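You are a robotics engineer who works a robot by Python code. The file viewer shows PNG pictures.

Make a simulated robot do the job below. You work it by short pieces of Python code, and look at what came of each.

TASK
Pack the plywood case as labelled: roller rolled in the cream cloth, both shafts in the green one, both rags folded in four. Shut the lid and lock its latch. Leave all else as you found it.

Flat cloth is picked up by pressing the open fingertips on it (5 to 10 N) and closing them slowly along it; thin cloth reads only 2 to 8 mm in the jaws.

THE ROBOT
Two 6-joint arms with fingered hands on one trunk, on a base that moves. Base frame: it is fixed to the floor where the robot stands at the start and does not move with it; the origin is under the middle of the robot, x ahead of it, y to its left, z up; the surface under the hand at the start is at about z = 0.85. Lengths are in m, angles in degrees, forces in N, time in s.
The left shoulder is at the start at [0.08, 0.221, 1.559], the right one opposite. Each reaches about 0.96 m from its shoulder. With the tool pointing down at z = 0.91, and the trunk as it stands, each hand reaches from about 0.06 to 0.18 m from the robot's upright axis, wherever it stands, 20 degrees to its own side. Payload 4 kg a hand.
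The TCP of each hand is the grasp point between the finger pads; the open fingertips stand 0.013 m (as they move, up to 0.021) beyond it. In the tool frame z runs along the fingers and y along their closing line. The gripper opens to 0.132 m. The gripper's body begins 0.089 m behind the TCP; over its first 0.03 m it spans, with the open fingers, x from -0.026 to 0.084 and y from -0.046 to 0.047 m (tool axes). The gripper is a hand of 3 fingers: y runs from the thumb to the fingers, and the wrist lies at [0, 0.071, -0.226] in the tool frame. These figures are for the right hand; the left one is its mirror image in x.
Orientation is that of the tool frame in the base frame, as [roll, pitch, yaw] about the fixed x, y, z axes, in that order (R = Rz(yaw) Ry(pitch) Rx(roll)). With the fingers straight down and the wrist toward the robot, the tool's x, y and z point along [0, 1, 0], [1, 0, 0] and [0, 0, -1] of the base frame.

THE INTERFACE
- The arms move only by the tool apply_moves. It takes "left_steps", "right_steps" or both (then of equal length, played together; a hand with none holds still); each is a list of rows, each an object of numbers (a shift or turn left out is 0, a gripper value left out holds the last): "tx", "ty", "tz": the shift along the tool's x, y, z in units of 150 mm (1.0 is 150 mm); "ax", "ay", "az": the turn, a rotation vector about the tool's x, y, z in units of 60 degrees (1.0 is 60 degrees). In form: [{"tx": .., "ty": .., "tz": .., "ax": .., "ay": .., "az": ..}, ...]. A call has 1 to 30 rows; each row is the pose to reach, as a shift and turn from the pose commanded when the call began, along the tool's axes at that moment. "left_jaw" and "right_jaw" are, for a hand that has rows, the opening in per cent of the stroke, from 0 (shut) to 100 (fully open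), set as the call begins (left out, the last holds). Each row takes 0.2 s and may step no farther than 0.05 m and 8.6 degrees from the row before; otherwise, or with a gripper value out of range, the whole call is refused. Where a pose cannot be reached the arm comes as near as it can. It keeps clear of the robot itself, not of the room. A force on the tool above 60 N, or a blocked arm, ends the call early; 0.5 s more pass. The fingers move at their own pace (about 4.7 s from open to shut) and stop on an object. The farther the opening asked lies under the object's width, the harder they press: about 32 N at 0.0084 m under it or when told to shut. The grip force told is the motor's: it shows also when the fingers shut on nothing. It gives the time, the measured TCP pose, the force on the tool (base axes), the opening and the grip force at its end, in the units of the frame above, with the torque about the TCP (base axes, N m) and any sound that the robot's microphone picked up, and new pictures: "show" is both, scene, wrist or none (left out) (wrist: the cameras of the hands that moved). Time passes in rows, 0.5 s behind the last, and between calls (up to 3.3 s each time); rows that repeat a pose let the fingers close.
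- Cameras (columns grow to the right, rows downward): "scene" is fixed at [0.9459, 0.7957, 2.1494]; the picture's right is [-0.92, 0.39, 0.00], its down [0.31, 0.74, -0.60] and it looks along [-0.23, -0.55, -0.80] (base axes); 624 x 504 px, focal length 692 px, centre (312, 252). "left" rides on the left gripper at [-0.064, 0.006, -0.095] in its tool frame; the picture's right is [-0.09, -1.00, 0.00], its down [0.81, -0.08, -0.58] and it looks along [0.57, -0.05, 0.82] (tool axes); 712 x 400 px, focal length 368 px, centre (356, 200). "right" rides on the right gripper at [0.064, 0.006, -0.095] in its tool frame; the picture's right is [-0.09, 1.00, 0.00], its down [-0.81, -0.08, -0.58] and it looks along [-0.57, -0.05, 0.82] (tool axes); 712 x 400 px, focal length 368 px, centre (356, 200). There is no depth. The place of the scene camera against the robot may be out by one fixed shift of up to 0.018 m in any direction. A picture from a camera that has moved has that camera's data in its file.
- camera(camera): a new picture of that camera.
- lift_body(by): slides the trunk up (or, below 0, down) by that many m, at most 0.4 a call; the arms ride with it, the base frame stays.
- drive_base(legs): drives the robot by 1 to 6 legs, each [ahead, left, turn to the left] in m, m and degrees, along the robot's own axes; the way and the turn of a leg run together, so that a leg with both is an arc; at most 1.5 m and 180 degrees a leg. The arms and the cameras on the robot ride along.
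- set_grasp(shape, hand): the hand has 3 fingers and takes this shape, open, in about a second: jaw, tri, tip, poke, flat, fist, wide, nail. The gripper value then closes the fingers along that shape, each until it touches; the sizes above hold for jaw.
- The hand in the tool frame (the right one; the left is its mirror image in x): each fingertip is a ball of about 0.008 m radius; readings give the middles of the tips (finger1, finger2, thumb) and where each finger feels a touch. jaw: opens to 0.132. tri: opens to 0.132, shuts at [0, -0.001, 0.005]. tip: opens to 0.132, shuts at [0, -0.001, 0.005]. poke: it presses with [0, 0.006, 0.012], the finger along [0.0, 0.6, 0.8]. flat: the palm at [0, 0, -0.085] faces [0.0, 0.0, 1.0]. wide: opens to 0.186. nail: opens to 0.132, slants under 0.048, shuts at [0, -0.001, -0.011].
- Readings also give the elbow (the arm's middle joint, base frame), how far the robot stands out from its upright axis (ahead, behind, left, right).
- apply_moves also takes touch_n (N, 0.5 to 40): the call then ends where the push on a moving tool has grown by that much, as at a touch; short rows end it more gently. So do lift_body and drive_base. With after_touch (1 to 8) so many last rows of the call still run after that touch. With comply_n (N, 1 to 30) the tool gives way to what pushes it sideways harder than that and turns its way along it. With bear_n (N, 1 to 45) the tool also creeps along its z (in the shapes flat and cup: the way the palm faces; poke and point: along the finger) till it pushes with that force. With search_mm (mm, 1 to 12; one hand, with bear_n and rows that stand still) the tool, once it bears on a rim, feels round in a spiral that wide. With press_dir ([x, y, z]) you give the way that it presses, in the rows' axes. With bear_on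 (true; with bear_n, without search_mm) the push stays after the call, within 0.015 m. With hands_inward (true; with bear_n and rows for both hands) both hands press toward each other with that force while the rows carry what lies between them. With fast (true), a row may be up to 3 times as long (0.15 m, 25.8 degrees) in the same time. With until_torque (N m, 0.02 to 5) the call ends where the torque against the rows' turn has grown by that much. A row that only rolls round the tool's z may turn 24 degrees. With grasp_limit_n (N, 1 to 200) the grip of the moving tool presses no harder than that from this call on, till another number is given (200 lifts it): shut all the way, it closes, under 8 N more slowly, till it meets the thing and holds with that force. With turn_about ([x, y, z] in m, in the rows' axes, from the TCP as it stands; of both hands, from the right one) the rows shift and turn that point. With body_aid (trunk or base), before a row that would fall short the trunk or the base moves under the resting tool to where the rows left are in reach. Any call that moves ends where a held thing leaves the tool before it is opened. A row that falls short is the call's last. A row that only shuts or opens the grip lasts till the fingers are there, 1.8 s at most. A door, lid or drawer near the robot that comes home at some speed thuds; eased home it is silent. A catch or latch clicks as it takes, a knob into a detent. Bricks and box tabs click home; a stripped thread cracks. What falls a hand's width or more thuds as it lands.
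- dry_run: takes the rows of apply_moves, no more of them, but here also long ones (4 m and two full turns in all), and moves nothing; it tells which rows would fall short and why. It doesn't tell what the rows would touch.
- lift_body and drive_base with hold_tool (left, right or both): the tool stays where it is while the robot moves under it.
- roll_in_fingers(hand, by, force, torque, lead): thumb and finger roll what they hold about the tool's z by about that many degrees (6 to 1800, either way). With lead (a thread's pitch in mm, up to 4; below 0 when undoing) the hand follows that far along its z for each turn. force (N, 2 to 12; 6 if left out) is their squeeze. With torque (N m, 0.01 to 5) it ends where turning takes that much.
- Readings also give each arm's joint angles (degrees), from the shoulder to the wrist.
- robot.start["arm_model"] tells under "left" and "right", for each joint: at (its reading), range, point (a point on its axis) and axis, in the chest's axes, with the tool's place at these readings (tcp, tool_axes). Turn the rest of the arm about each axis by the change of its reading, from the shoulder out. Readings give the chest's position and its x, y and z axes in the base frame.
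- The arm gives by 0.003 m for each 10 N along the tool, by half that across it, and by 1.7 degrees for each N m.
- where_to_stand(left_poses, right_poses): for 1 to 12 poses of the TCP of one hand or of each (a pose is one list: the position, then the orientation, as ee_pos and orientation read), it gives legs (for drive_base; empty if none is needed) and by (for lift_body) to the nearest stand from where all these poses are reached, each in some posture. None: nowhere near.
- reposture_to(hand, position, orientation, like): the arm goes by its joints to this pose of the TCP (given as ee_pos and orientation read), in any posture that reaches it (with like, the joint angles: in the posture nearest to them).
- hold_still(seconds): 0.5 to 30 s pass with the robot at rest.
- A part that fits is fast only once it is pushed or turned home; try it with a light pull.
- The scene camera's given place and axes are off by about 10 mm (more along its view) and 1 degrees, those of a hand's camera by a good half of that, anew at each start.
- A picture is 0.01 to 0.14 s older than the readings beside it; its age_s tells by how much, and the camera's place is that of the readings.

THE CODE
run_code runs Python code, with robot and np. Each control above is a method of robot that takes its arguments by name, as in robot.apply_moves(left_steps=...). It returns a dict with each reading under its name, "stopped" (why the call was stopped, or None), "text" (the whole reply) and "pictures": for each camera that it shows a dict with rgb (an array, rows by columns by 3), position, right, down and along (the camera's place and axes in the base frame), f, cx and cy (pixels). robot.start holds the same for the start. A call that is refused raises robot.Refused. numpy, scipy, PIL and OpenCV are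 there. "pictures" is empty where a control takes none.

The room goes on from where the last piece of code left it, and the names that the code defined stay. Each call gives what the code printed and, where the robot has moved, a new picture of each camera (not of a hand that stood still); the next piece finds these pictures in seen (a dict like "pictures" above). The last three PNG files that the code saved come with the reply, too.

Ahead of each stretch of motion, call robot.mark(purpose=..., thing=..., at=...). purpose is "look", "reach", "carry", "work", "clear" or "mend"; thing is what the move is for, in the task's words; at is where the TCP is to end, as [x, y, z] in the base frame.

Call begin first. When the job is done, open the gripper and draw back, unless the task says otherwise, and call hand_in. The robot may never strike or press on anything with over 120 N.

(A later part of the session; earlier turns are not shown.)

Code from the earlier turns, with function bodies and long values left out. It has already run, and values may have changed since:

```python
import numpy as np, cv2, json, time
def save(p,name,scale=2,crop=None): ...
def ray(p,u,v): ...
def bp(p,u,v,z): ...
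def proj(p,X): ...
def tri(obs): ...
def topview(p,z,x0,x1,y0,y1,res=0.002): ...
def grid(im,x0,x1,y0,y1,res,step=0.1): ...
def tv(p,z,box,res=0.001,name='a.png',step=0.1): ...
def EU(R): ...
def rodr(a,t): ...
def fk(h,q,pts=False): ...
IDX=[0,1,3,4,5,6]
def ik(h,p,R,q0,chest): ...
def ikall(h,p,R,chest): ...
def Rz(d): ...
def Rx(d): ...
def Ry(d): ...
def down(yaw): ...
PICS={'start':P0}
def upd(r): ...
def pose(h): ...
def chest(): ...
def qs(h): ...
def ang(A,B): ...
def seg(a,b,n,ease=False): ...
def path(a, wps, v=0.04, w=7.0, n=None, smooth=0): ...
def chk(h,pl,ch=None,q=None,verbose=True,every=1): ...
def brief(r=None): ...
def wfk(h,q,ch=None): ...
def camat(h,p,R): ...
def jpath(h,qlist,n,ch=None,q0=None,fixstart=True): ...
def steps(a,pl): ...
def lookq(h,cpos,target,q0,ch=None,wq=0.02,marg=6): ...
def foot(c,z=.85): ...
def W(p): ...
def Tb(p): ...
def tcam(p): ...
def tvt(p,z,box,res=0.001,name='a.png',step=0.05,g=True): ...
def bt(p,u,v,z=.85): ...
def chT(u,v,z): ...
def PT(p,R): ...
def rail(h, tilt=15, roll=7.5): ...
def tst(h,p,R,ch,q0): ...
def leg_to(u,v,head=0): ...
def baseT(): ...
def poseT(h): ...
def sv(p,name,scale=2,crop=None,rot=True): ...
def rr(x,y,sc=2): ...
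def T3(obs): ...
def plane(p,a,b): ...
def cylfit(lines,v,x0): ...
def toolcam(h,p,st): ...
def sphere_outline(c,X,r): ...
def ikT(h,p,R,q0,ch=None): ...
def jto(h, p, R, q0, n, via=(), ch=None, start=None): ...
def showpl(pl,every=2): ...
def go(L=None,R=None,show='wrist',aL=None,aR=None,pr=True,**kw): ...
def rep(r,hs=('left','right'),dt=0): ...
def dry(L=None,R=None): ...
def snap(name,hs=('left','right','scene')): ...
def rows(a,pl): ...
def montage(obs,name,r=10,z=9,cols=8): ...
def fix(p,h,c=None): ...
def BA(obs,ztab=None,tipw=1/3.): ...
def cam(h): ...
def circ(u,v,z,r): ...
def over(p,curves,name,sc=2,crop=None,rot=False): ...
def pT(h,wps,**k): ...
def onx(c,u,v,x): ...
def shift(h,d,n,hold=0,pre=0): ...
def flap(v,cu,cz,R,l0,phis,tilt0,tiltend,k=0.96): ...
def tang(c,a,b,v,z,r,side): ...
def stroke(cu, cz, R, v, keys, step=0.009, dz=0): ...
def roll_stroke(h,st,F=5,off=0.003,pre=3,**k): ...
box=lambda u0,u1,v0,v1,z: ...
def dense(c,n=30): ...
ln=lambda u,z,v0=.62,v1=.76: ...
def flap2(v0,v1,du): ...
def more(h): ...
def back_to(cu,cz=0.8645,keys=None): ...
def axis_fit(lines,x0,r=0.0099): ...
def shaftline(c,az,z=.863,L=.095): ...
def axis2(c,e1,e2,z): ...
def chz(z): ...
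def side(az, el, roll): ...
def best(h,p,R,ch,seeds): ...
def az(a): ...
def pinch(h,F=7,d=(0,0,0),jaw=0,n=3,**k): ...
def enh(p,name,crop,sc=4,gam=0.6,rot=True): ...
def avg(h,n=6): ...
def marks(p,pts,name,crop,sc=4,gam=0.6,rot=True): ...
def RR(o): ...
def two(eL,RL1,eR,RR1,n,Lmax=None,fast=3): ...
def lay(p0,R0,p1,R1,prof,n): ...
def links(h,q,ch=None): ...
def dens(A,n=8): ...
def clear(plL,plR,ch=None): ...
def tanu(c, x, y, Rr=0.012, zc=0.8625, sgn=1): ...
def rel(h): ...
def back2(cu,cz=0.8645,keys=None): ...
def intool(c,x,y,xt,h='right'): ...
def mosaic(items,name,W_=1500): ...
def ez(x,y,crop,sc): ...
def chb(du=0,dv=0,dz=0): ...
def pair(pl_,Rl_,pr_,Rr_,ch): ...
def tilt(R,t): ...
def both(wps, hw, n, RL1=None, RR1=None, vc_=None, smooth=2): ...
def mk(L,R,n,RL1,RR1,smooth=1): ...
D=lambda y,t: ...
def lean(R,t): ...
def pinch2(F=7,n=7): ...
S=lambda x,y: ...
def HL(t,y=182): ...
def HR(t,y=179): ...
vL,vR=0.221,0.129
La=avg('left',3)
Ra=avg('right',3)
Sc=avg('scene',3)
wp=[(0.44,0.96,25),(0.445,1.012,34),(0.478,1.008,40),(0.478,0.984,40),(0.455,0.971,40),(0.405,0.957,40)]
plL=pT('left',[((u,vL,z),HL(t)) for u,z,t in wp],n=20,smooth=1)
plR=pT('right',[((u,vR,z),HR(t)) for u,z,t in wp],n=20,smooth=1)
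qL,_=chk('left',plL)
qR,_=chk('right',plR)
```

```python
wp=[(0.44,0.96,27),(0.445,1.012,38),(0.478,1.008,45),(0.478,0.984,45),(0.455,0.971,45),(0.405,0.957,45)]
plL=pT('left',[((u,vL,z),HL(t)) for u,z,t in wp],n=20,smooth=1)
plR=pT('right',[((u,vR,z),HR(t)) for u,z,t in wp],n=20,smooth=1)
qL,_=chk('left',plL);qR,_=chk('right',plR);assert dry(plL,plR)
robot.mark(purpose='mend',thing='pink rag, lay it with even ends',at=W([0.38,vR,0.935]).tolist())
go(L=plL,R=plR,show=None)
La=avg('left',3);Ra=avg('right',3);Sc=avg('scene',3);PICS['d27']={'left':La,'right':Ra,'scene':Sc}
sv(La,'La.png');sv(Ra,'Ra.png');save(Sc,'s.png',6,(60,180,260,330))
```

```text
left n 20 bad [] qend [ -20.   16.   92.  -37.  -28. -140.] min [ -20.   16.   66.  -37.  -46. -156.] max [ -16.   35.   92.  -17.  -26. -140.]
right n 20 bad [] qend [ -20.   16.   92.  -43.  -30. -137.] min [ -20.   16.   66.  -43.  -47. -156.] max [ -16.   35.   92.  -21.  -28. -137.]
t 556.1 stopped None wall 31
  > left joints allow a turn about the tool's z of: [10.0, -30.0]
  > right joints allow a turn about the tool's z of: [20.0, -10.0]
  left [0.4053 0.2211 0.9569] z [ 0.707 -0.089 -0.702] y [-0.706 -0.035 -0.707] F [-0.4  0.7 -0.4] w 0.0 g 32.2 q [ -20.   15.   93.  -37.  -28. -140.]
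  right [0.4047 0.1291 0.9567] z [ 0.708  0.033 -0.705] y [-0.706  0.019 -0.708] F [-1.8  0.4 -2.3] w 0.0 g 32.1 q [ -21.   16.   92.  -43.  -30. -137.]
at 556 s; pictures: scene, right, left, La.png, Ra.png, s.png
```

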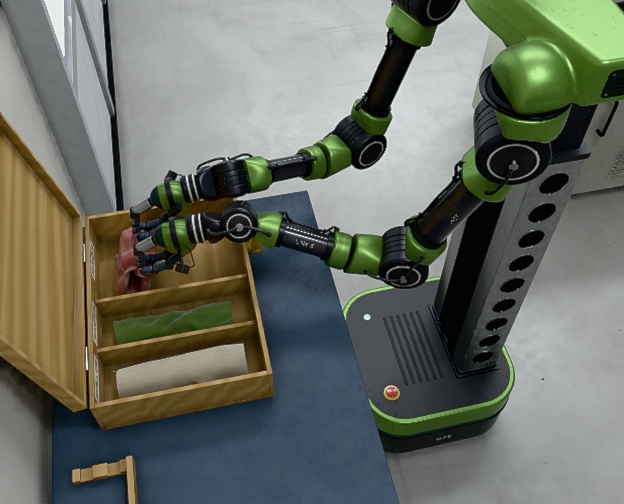

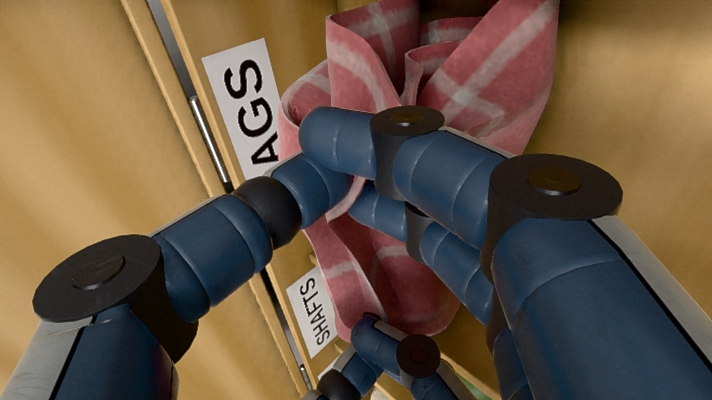

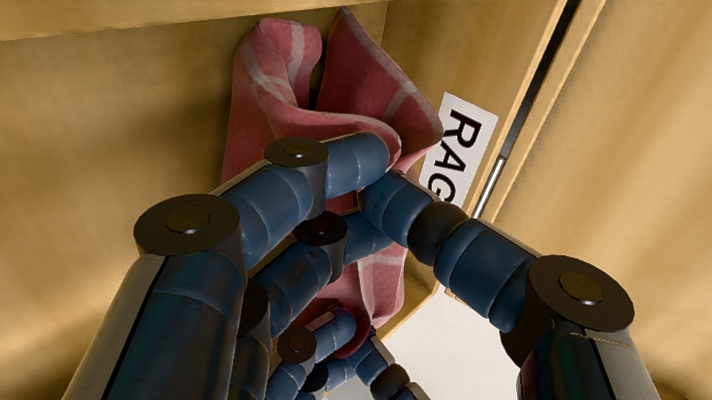

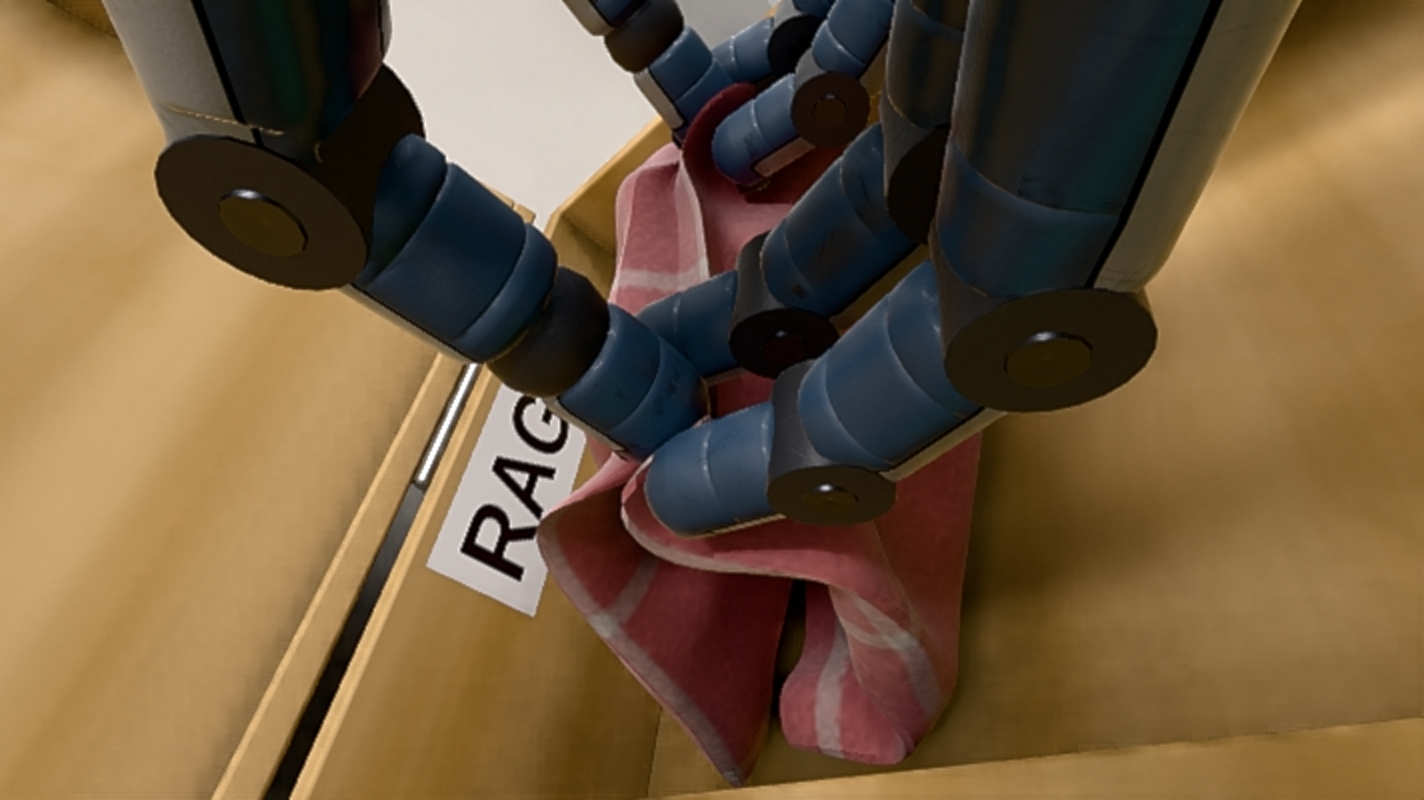

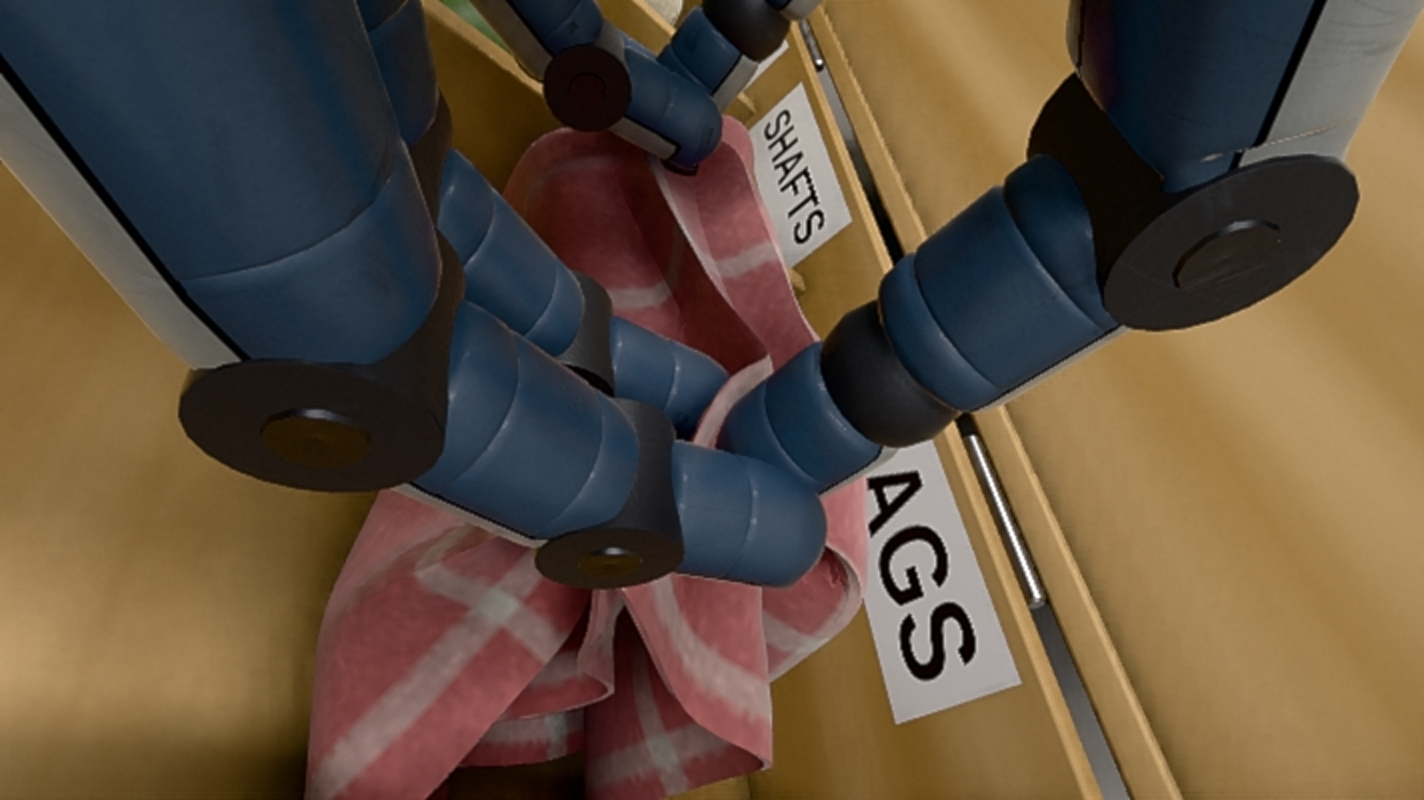

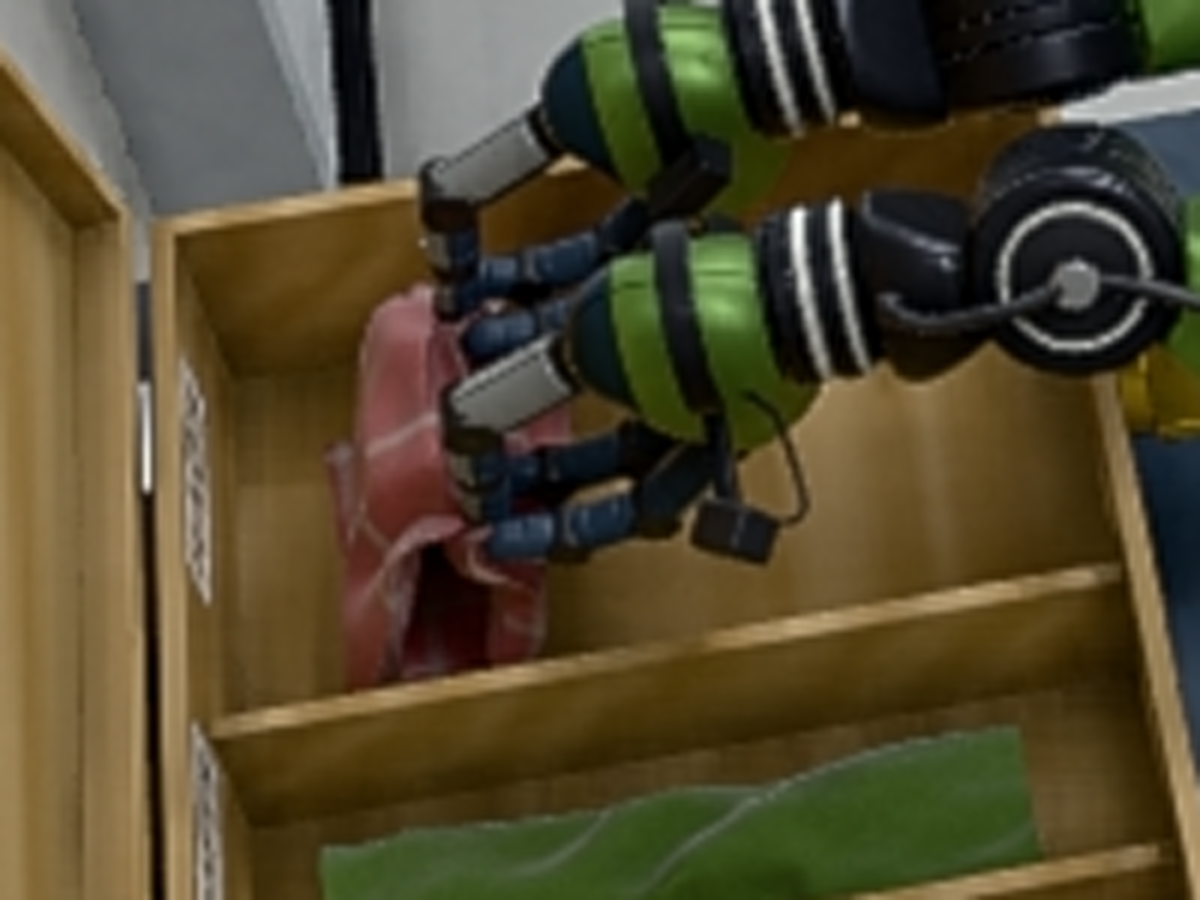

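```python
print(bt(La,*rr(785,720),0.865),bt(La,*rr(740,785),0.862),bt(La,*rr(905,760),0.865))
wp=[(0.378,0.943,47),(0.352,0.922,48)]
plL=pT('left',[((u,vL-0.002,z),HL(t)) for u,z,t in wp],n=7,smooth=1)
plR=pT('right',[((u,vR-0.002,z),HR(t)) for u,z,t in wp],n=7,smooth=1)
qL,_=chk('left',plL);qR,_=chk('right',plR);assert dry(plL,plR)
print(links('right',qR))
go(L=plL,R=plR,show=None)
La=avg('left',3);Ra=avg('right',3);Sc=avg('scene',3);PICS['d28']={'left':La,'right':Ra,'scene':Sc}
sv(La,'La.png');sv(Ra,'Ra.png');save(Sc,'s.png',6,(60,180,260,330))
```

```text
[0.4638 0.233  0.865 ] [0.4804 0.246  0.862 ] [0.4293 0.2456 0.865 ]
left n 7 bad [] qend [ -22.    7.   96.  -53.  -24. -124.] min [ -22.    7.   92.  -53.  -27. -138.] max [ -20.   15.   96.  -39.  -24. -124.]
right n 7 bad [] qend [ -23.    7.   96.  -58.  -27. -122.] min [ -23.    7.   92.  -58.  -29. -135.] max [ -21.   15.   96.  -45.  -27. -122.]
[[-0.252  -0.0483  1.3487]
 [-0.1765 -0.0157  0.9809]
 [ 0.137   0.1204  1.0204]
 [ 0.2629  0.1228  1.0022]
 [ 0.352   0.127   0.922 ]]
t 558.1 stopped None wall 14
  > left joints allow a turn about the tool's z of: [10.0, -30.0]
  > right joints allow a turn about the tool's z of: [20.0, -10.0]
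  left [0.3516 0.2188 0.9223] z [ 0.736 -0.092 -0.67 ] y [-0.675 -0.036 -0.737] F [-0.4  1.1  0.1] w 0.0 g 32.5 q [ -22.    6.   97.  -52.  -24. -125.]
  right [0.3522 0.1264 0.9222] z [ 0.743  0.033 -0.669] y [-0.669  0.015 -0.743] F [-2.  -0.1 -2.7] w 0.0 g 31.9 q [ -23.    6.   97.  -58.  -27. -123.]
at 558 s; pictures: scene, right, left, La.png, Ra.png, s.png
```

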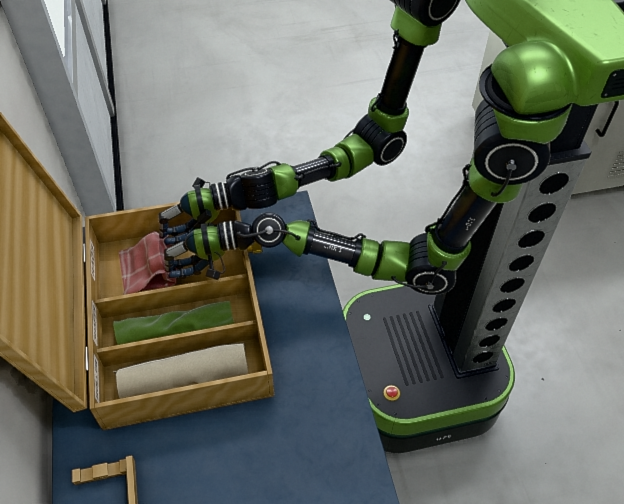

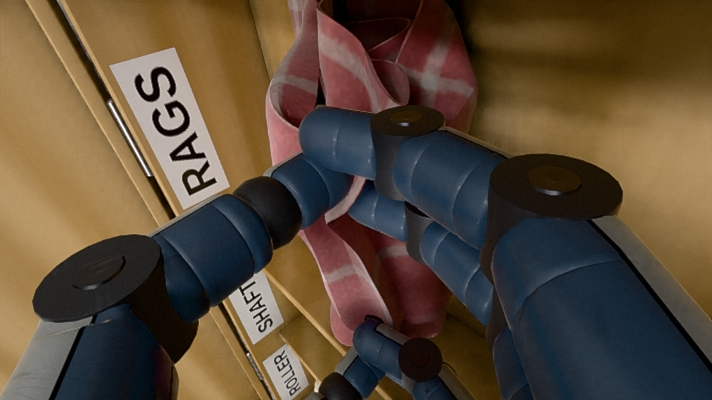

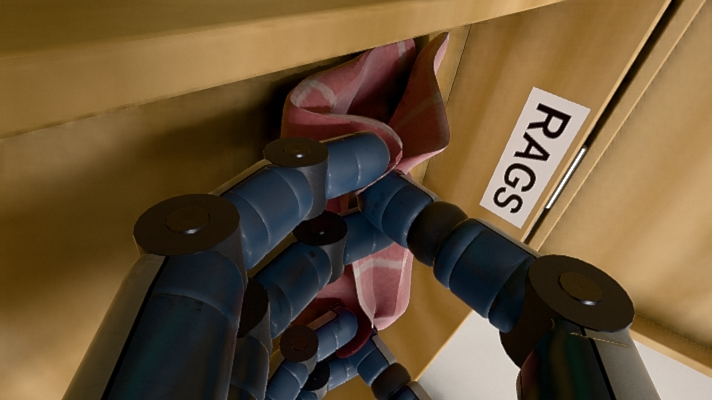

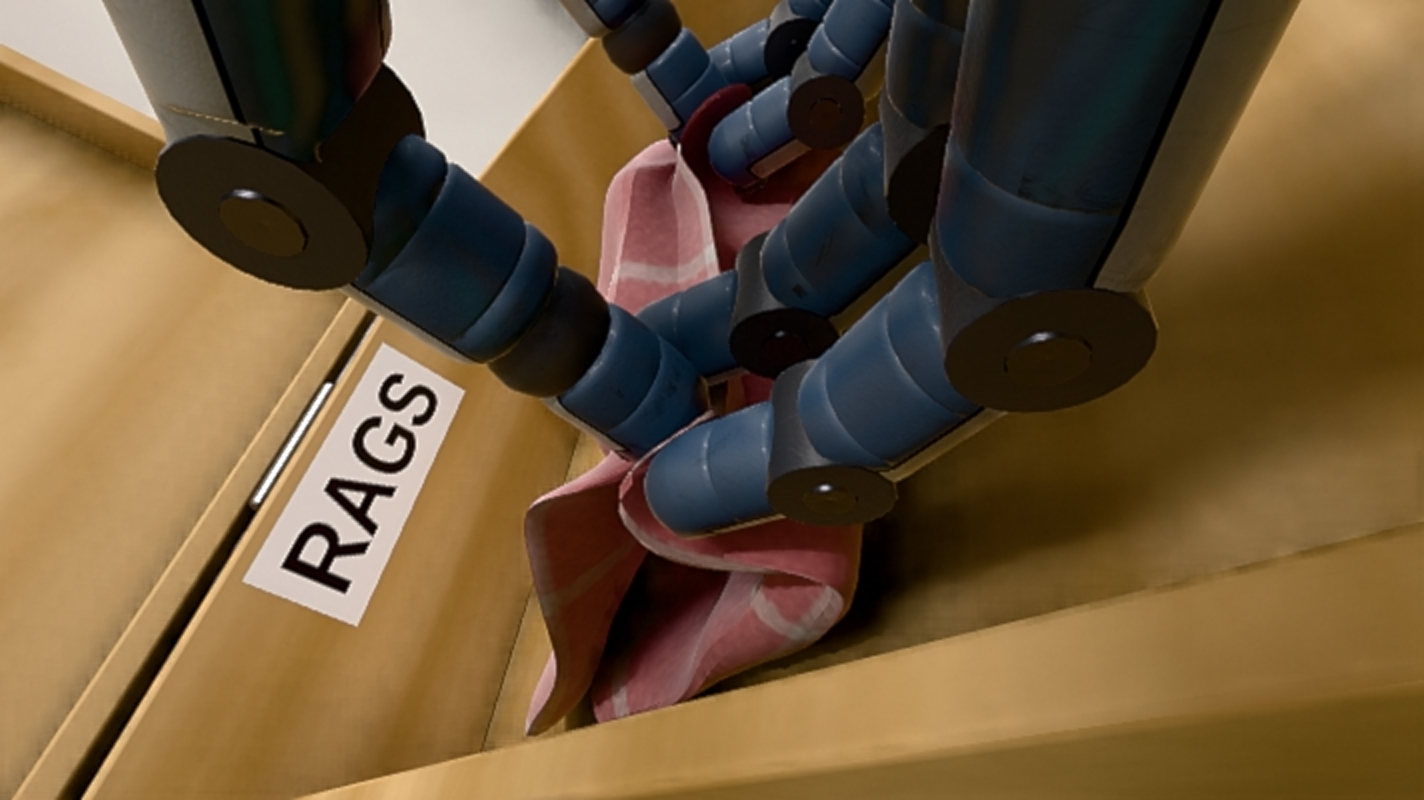

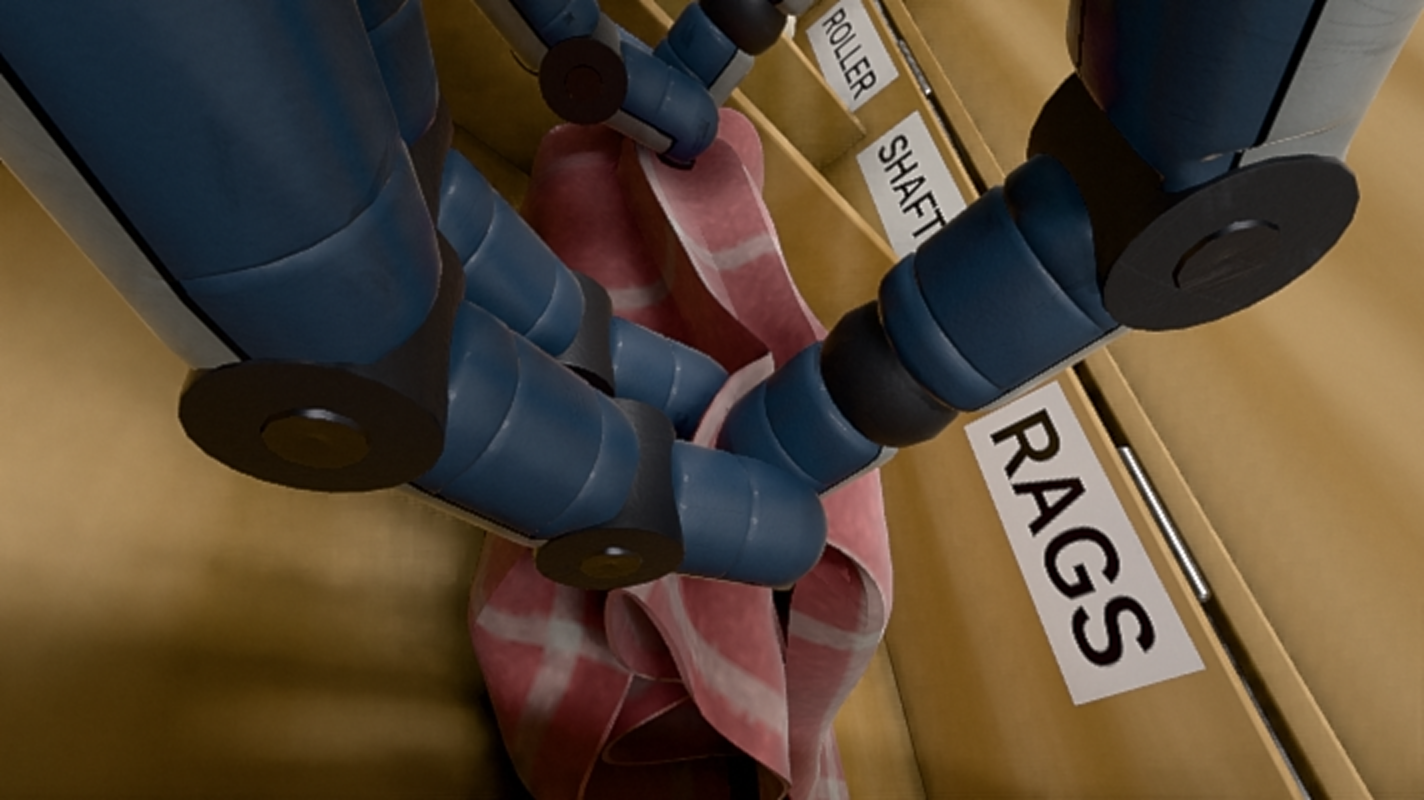

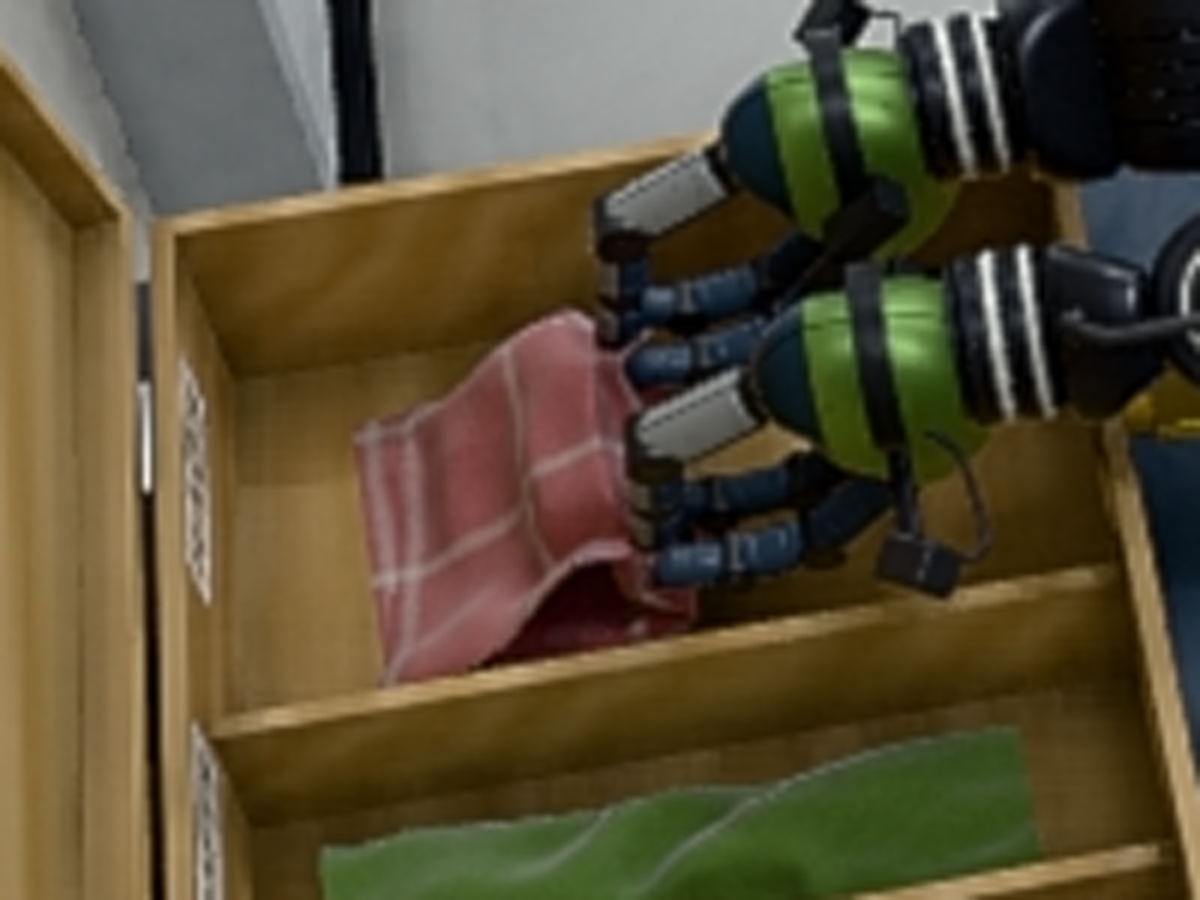

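```python
print(bt(La,*rr(593,690),0.865),bt(La,*rr(528,735),0.864))
robot.mark(purpose='clear',thing='pink rag in the RAGS bay',at=W([0.345,vR,0.99]).tolist())
def two_path(wp,n,pre=0):
    a=[pose('left')]*pre+pT('left',[((u,vL,z),HL(t)) for u,z,t in wp],n=n,smooth=1)
    b=[pose('right')]*pre+pT('right',[((u,vR,z),HR(t)) for u,z,t in wp],n=n,smooth=1)
    return a,b
plL,plR=two_path([(0.345,0.921,48)],3)
a=path(plL[-1],[PT((0.315,vL,0.935),HL(44)),PT((0.315,vL+0.01,0.975),HL(25)),PT((0.35,vL+0.03,1.0),HL(8))],n=12,smooth=1)
b=path(plR[-1],[PT((0.315,vR,0.935),HR(44)),PT((0.315,vR,0.975),HR(25)),PT((0.35,vR-0.01,1.0),HR(8))],n=12,smooth=1)
plL+=a;plR+=b;assert dry(plL,plR)
go(L=plL,R=plR,left_jaw=30,right_jaw=30,show=None)
La=avg('left',3);Ra=avg('right',3);Sc=avg('scene',3);PICS['d29']={'left':La,'right':Ra,'scene':Sc}
sv(La,'La.png');sv(Ra,'Ra.png');save(Sc,'s.png',6,(60,180,260,330))
```

```text
[0.4552 0.2267 0.865 ] [0.4866 0.2339 0.864 ]
t 562.3 stopped None wall 19
  > left joints allow a turn about the tool's z of: [0.0, -80.0]
  > right joints allow a turn about the tool's z of: [80.0, 0.0]
  left [0.3506 0.2513 1.0003] z [ 0.14  -0.088 -0.986] y [-0.99  -0.04  -0.137] F [-0.9  0.4  0. ] w 0.0403 g 0.0 q [ -15.   30.   97.   -8.  -79. -164.]
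  right [0.3501 0.1194 0.9998] z [ 0.14   0.033 -0.99 ] y [-0.99   0.017 -0.139] F [-0.2 -0.2 -0.7] w 0.04 g 0.1 q [ -18.   30.   96.  -13.  -80. -164.]
at 562 s; pictures: scene, right, left, La.png, Ra.png, s.png
```

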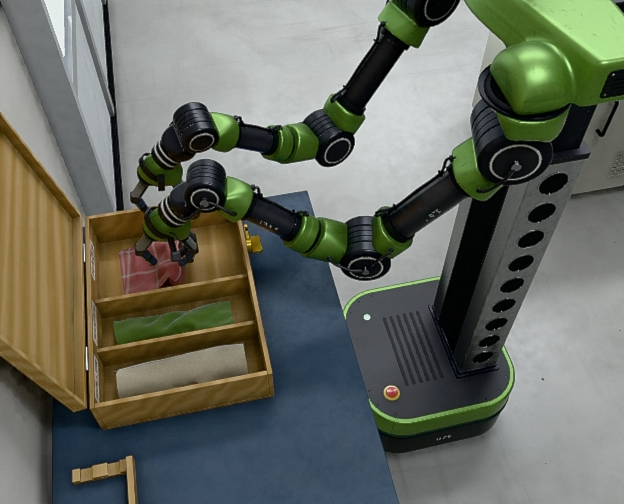

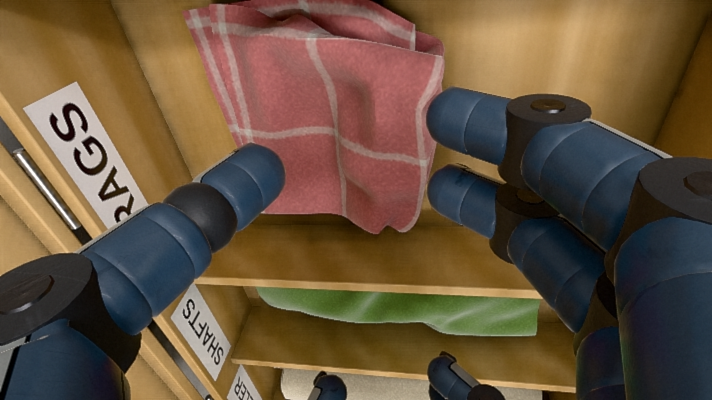

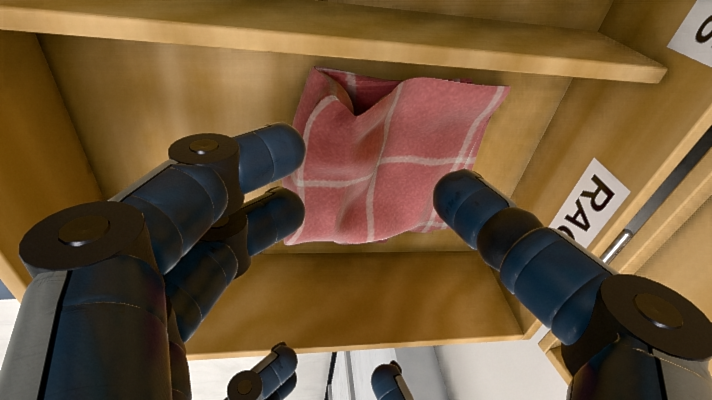

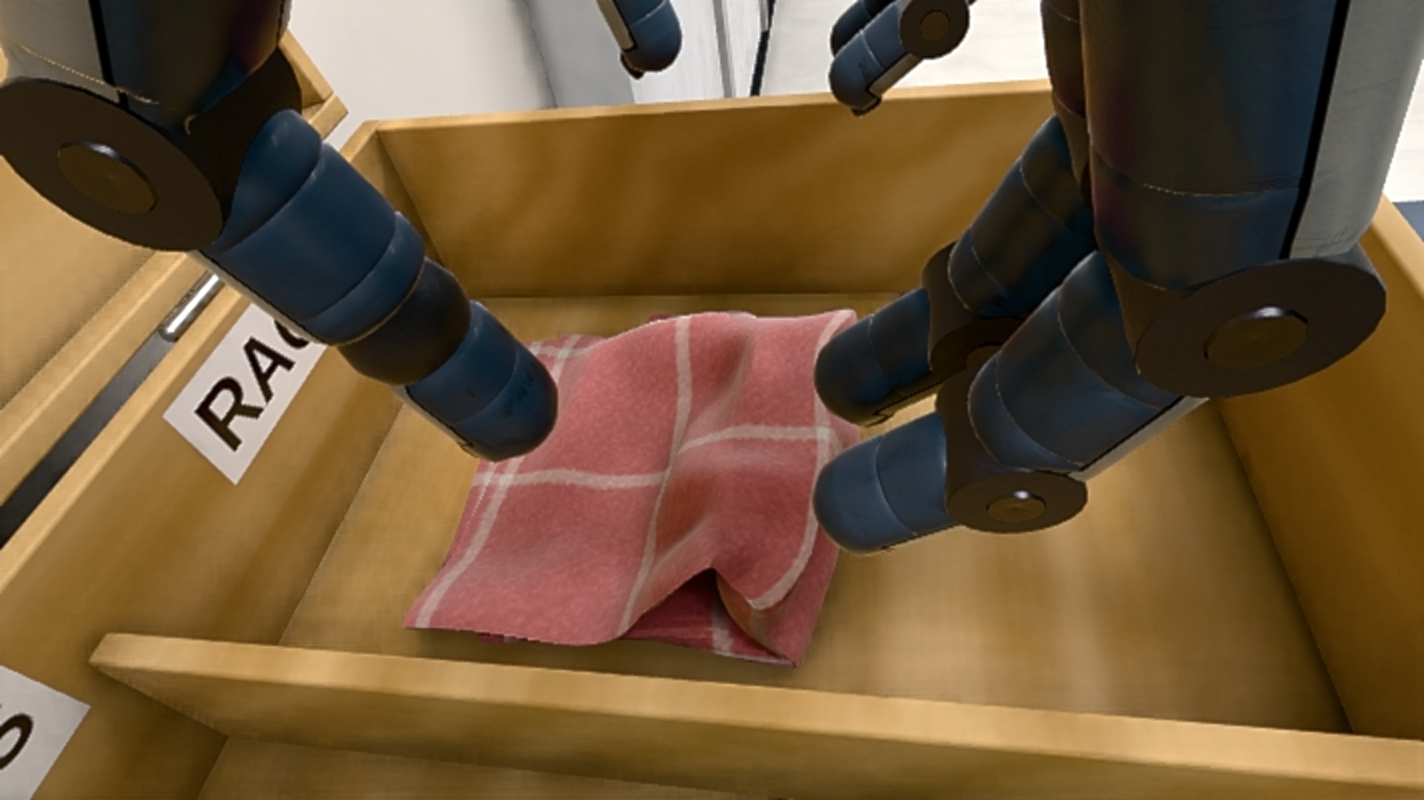

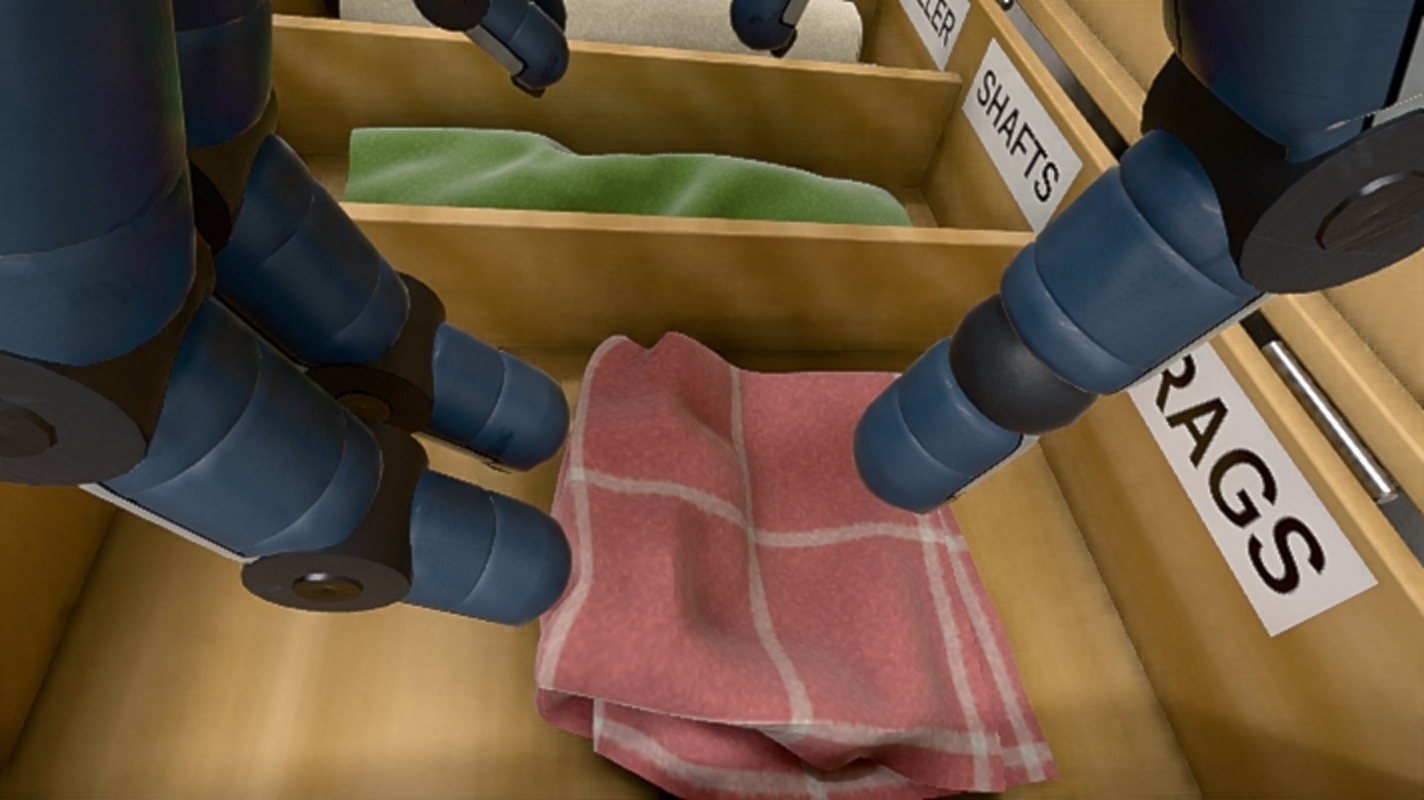

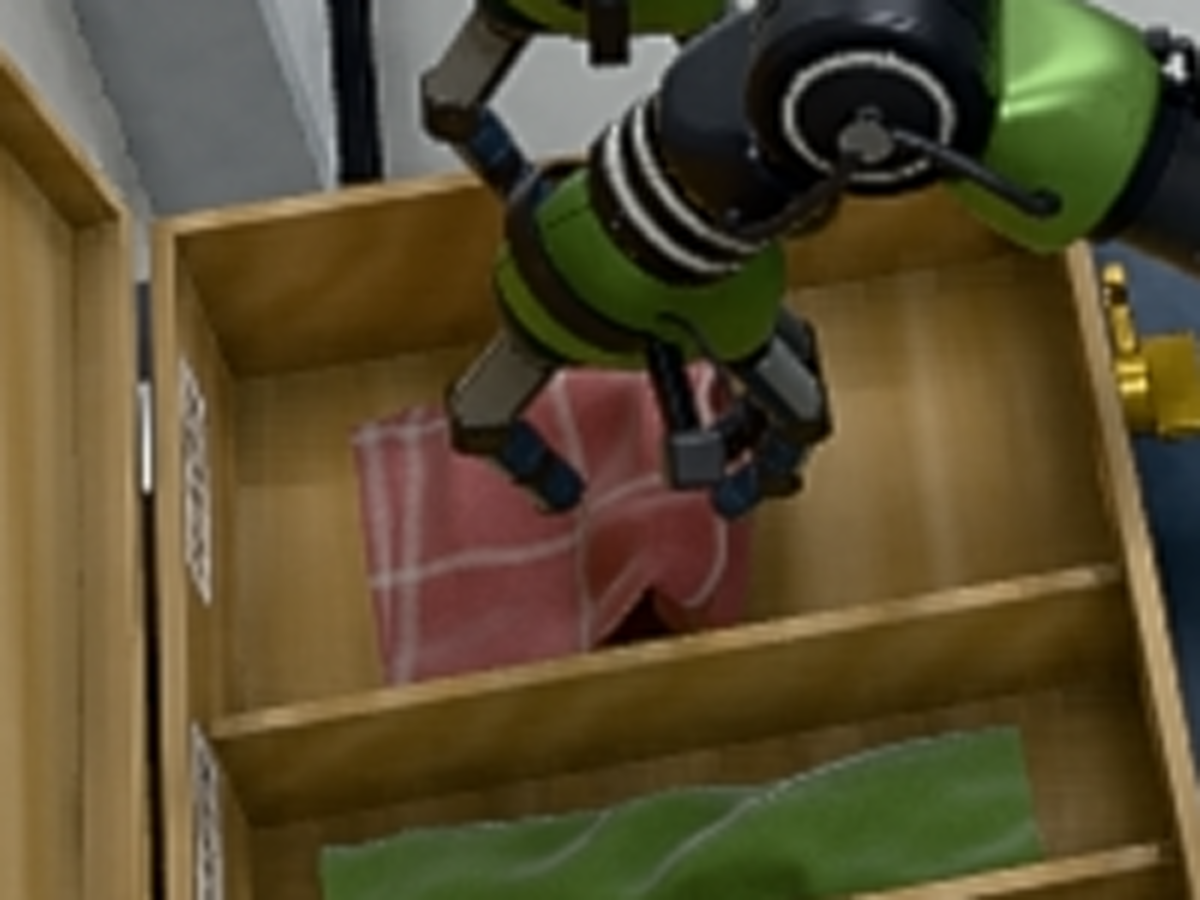

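```python
for nm,px,z in [('endL',(405,625),0.866),('lowEnd',(478,635),0.862),('ridgeL',(795,665),0.866)]: print('L',nm,bt(La,*rr(*px),z))
for nm,px,z in [('endR',(1057,776),0.862),('endR2',(1004,790),0.866),('ridgeR',(538,700),0.875)]: print('R',nm,bt(Ra,*rr(*px),z))
print('x1',T3([(La,*rr(670,478)),(Ra,*rr(752,535))]))
print('x2',T3([(La,*rr(824,434)),(Ra,*rr(578,475))]))
print('x3',T3([(La,*rr(757,604)),(Ra,*rr(612,342))]))
print('x4',T3([(La,*rr(498,478)),(Ra,*rr(928,535))]))
```

```text
L endL [0.4715 0.2357 0.866 ]
L lowEnd [0.4467 0.2357 0.862 ]
L ridgeL [0.3415 0.2393 0.866 ]
R endR [0.47   0.0946 0.862 ]
R endR2 [0.4499 0.0921 0.866 ]
R ridgeR [0.3218 0.124  0.875 ]
x1 (array([0.3901, 0.1741, 0.8669]), [array([-0.8, -0.2]), array([-0.9,  0.2])])
x2 (array([0.3334, 0.1783, 0.9   ]), [array([-1.2, -0. ]), array([-1.3,  0.1])])
x3 (array([0.3476, 0.2345, 0.8954]), [array([-5.7, -0.4]), array([-4.6,  0.5])])
x4 (array([0.4573, 0.1742, 0.8625]), [array([-3.5, -1. ]), array([-3.9,  1.2])])
at 562 s; pictures: none, as the robot has not moved
```

```python
robot.mark(purpose='work',thing='pink rag, press the fold and slide it to the back',at=W([0.40,0.128,0.876]).tolist())
plL=pT('left',[((0.361,0.219,0.945),HL(0)),((0.361,0.218,0.881),HL(0))],n=8,smooth=1)
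plR=pT('right',[((0.361,0.127,0.945),HR(0)),((0.361,0.127,0.881),HR(0))],n=8,smooth=1)
assert dry(plL,plR)
go(L=plL,R=plR,show=None)
go(L=shift('left',(0.036,0,0),5,pre=4),R=shift('right',(0.036,0,0),5,pre=4),bear_n=4,show=None)
robot.mark(purpose='clear',thing='pink rag in the RAGS bay',at=W([0.33,0.10,1.03]).tolist())
plL=pT('left',[((0.395,0.22,0.93),HL(0)),((0.37,0.24,1.0),HL(4)),((0.33,0.27,1.03),down(190))],n=9,smooth=1)
plR=pT('right',[((0.395,0.127,0.93),HR(0)),((0.37,0.12,1.0),HR(4)),((0.33,0.10,1.03),down(175))],n=9,smooth=1)
assert dry(plL,plR)
go(L=plL,R=plR,show=None)
La=avg('left',3);Ra=avg('right',3);Sc=avg('scene',3);PICS['d30']={'left':La,'right':Ra,'scene':Sc}
sv(La,'La.png');sv(Ra,'Ra.png');save(Sc,'s.png',6,(60,180,260,330))
```

```text
t 564.4 stopped None wall 9
  > left joints allow a turn about the tool's z of: [10.0, -20.0]
  > right joints allow a turn about the tool's z of: [20.0, -10.0]
  left [0.3617 0.2184 0.881 ] z [ 0.004 -0.087 -0.996] y [-1.    -0.032 -0.002] F [-0.8 -0.2  0.3] w 0.0403 g 0.0 q [ -17.   31.   76.   -8.  -67. -160.]
  right [0.3607 0.1279 0.8814] z [ 0.001  0.042 -0.999] y [-1.     0.016  0.   ] F [ 0.  -0.8  0.6] w 0.04 g 0.0 q [ -17.   31.   76.  -11.  -68. -160.]
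t 566.8 stopped None wall 20
  > left joints allow a turn about the tool's z of: [10.0, -20.0]
  > right joints allow a turn about the tool's z of: [20.0, -10.0]
  left [0.3975 0.2177 0.8756] z [ 0.006 -0.087 -0.996] y [-0.999 -0.032 -0.003] F [-1.8  0.1  3.3] w 0.0397 g 0.0 q [ -16.   37.   64.   -8.  -62. -160.]
  right [0.3962 0.1277 0.8771] z [-0.005  0.042 -0.999] y [-1.     0.015  0.005] F [-1.6 -0.2  4. ] w 0.04 g 0.1 q [ -16.   37.   65.  -10.  -63. -160.]
t 569.3 stopped None wall 12
  > left joints allow a turn about the tool's z of: [10.0, -60.0]
  > right joints allow a turn about the tool's z of: [60.0, -10.0]
  left [0.3305 0.2695 1.0289] z [-0.001 -0.002 -1.   ] y [-0.984 -0.177  0.002] F [0.2 0.  0. ] w 0.0403 g 0.1 q [ -15.   35.   96.  -16.  -93. -161.]
  right [0.3294 0.1004 1.0285] z [ 0.007  0.001 -1.   ] y [-0.996  0.087 -0.007] F [-0.  -0.5  0.1] w 0.0397 g 0.0 q [ -16.   34.   96.  -14.  -92. -163.]
at 569 s; pictures: scene, right, left, La.png, Ra.png, s.png
```

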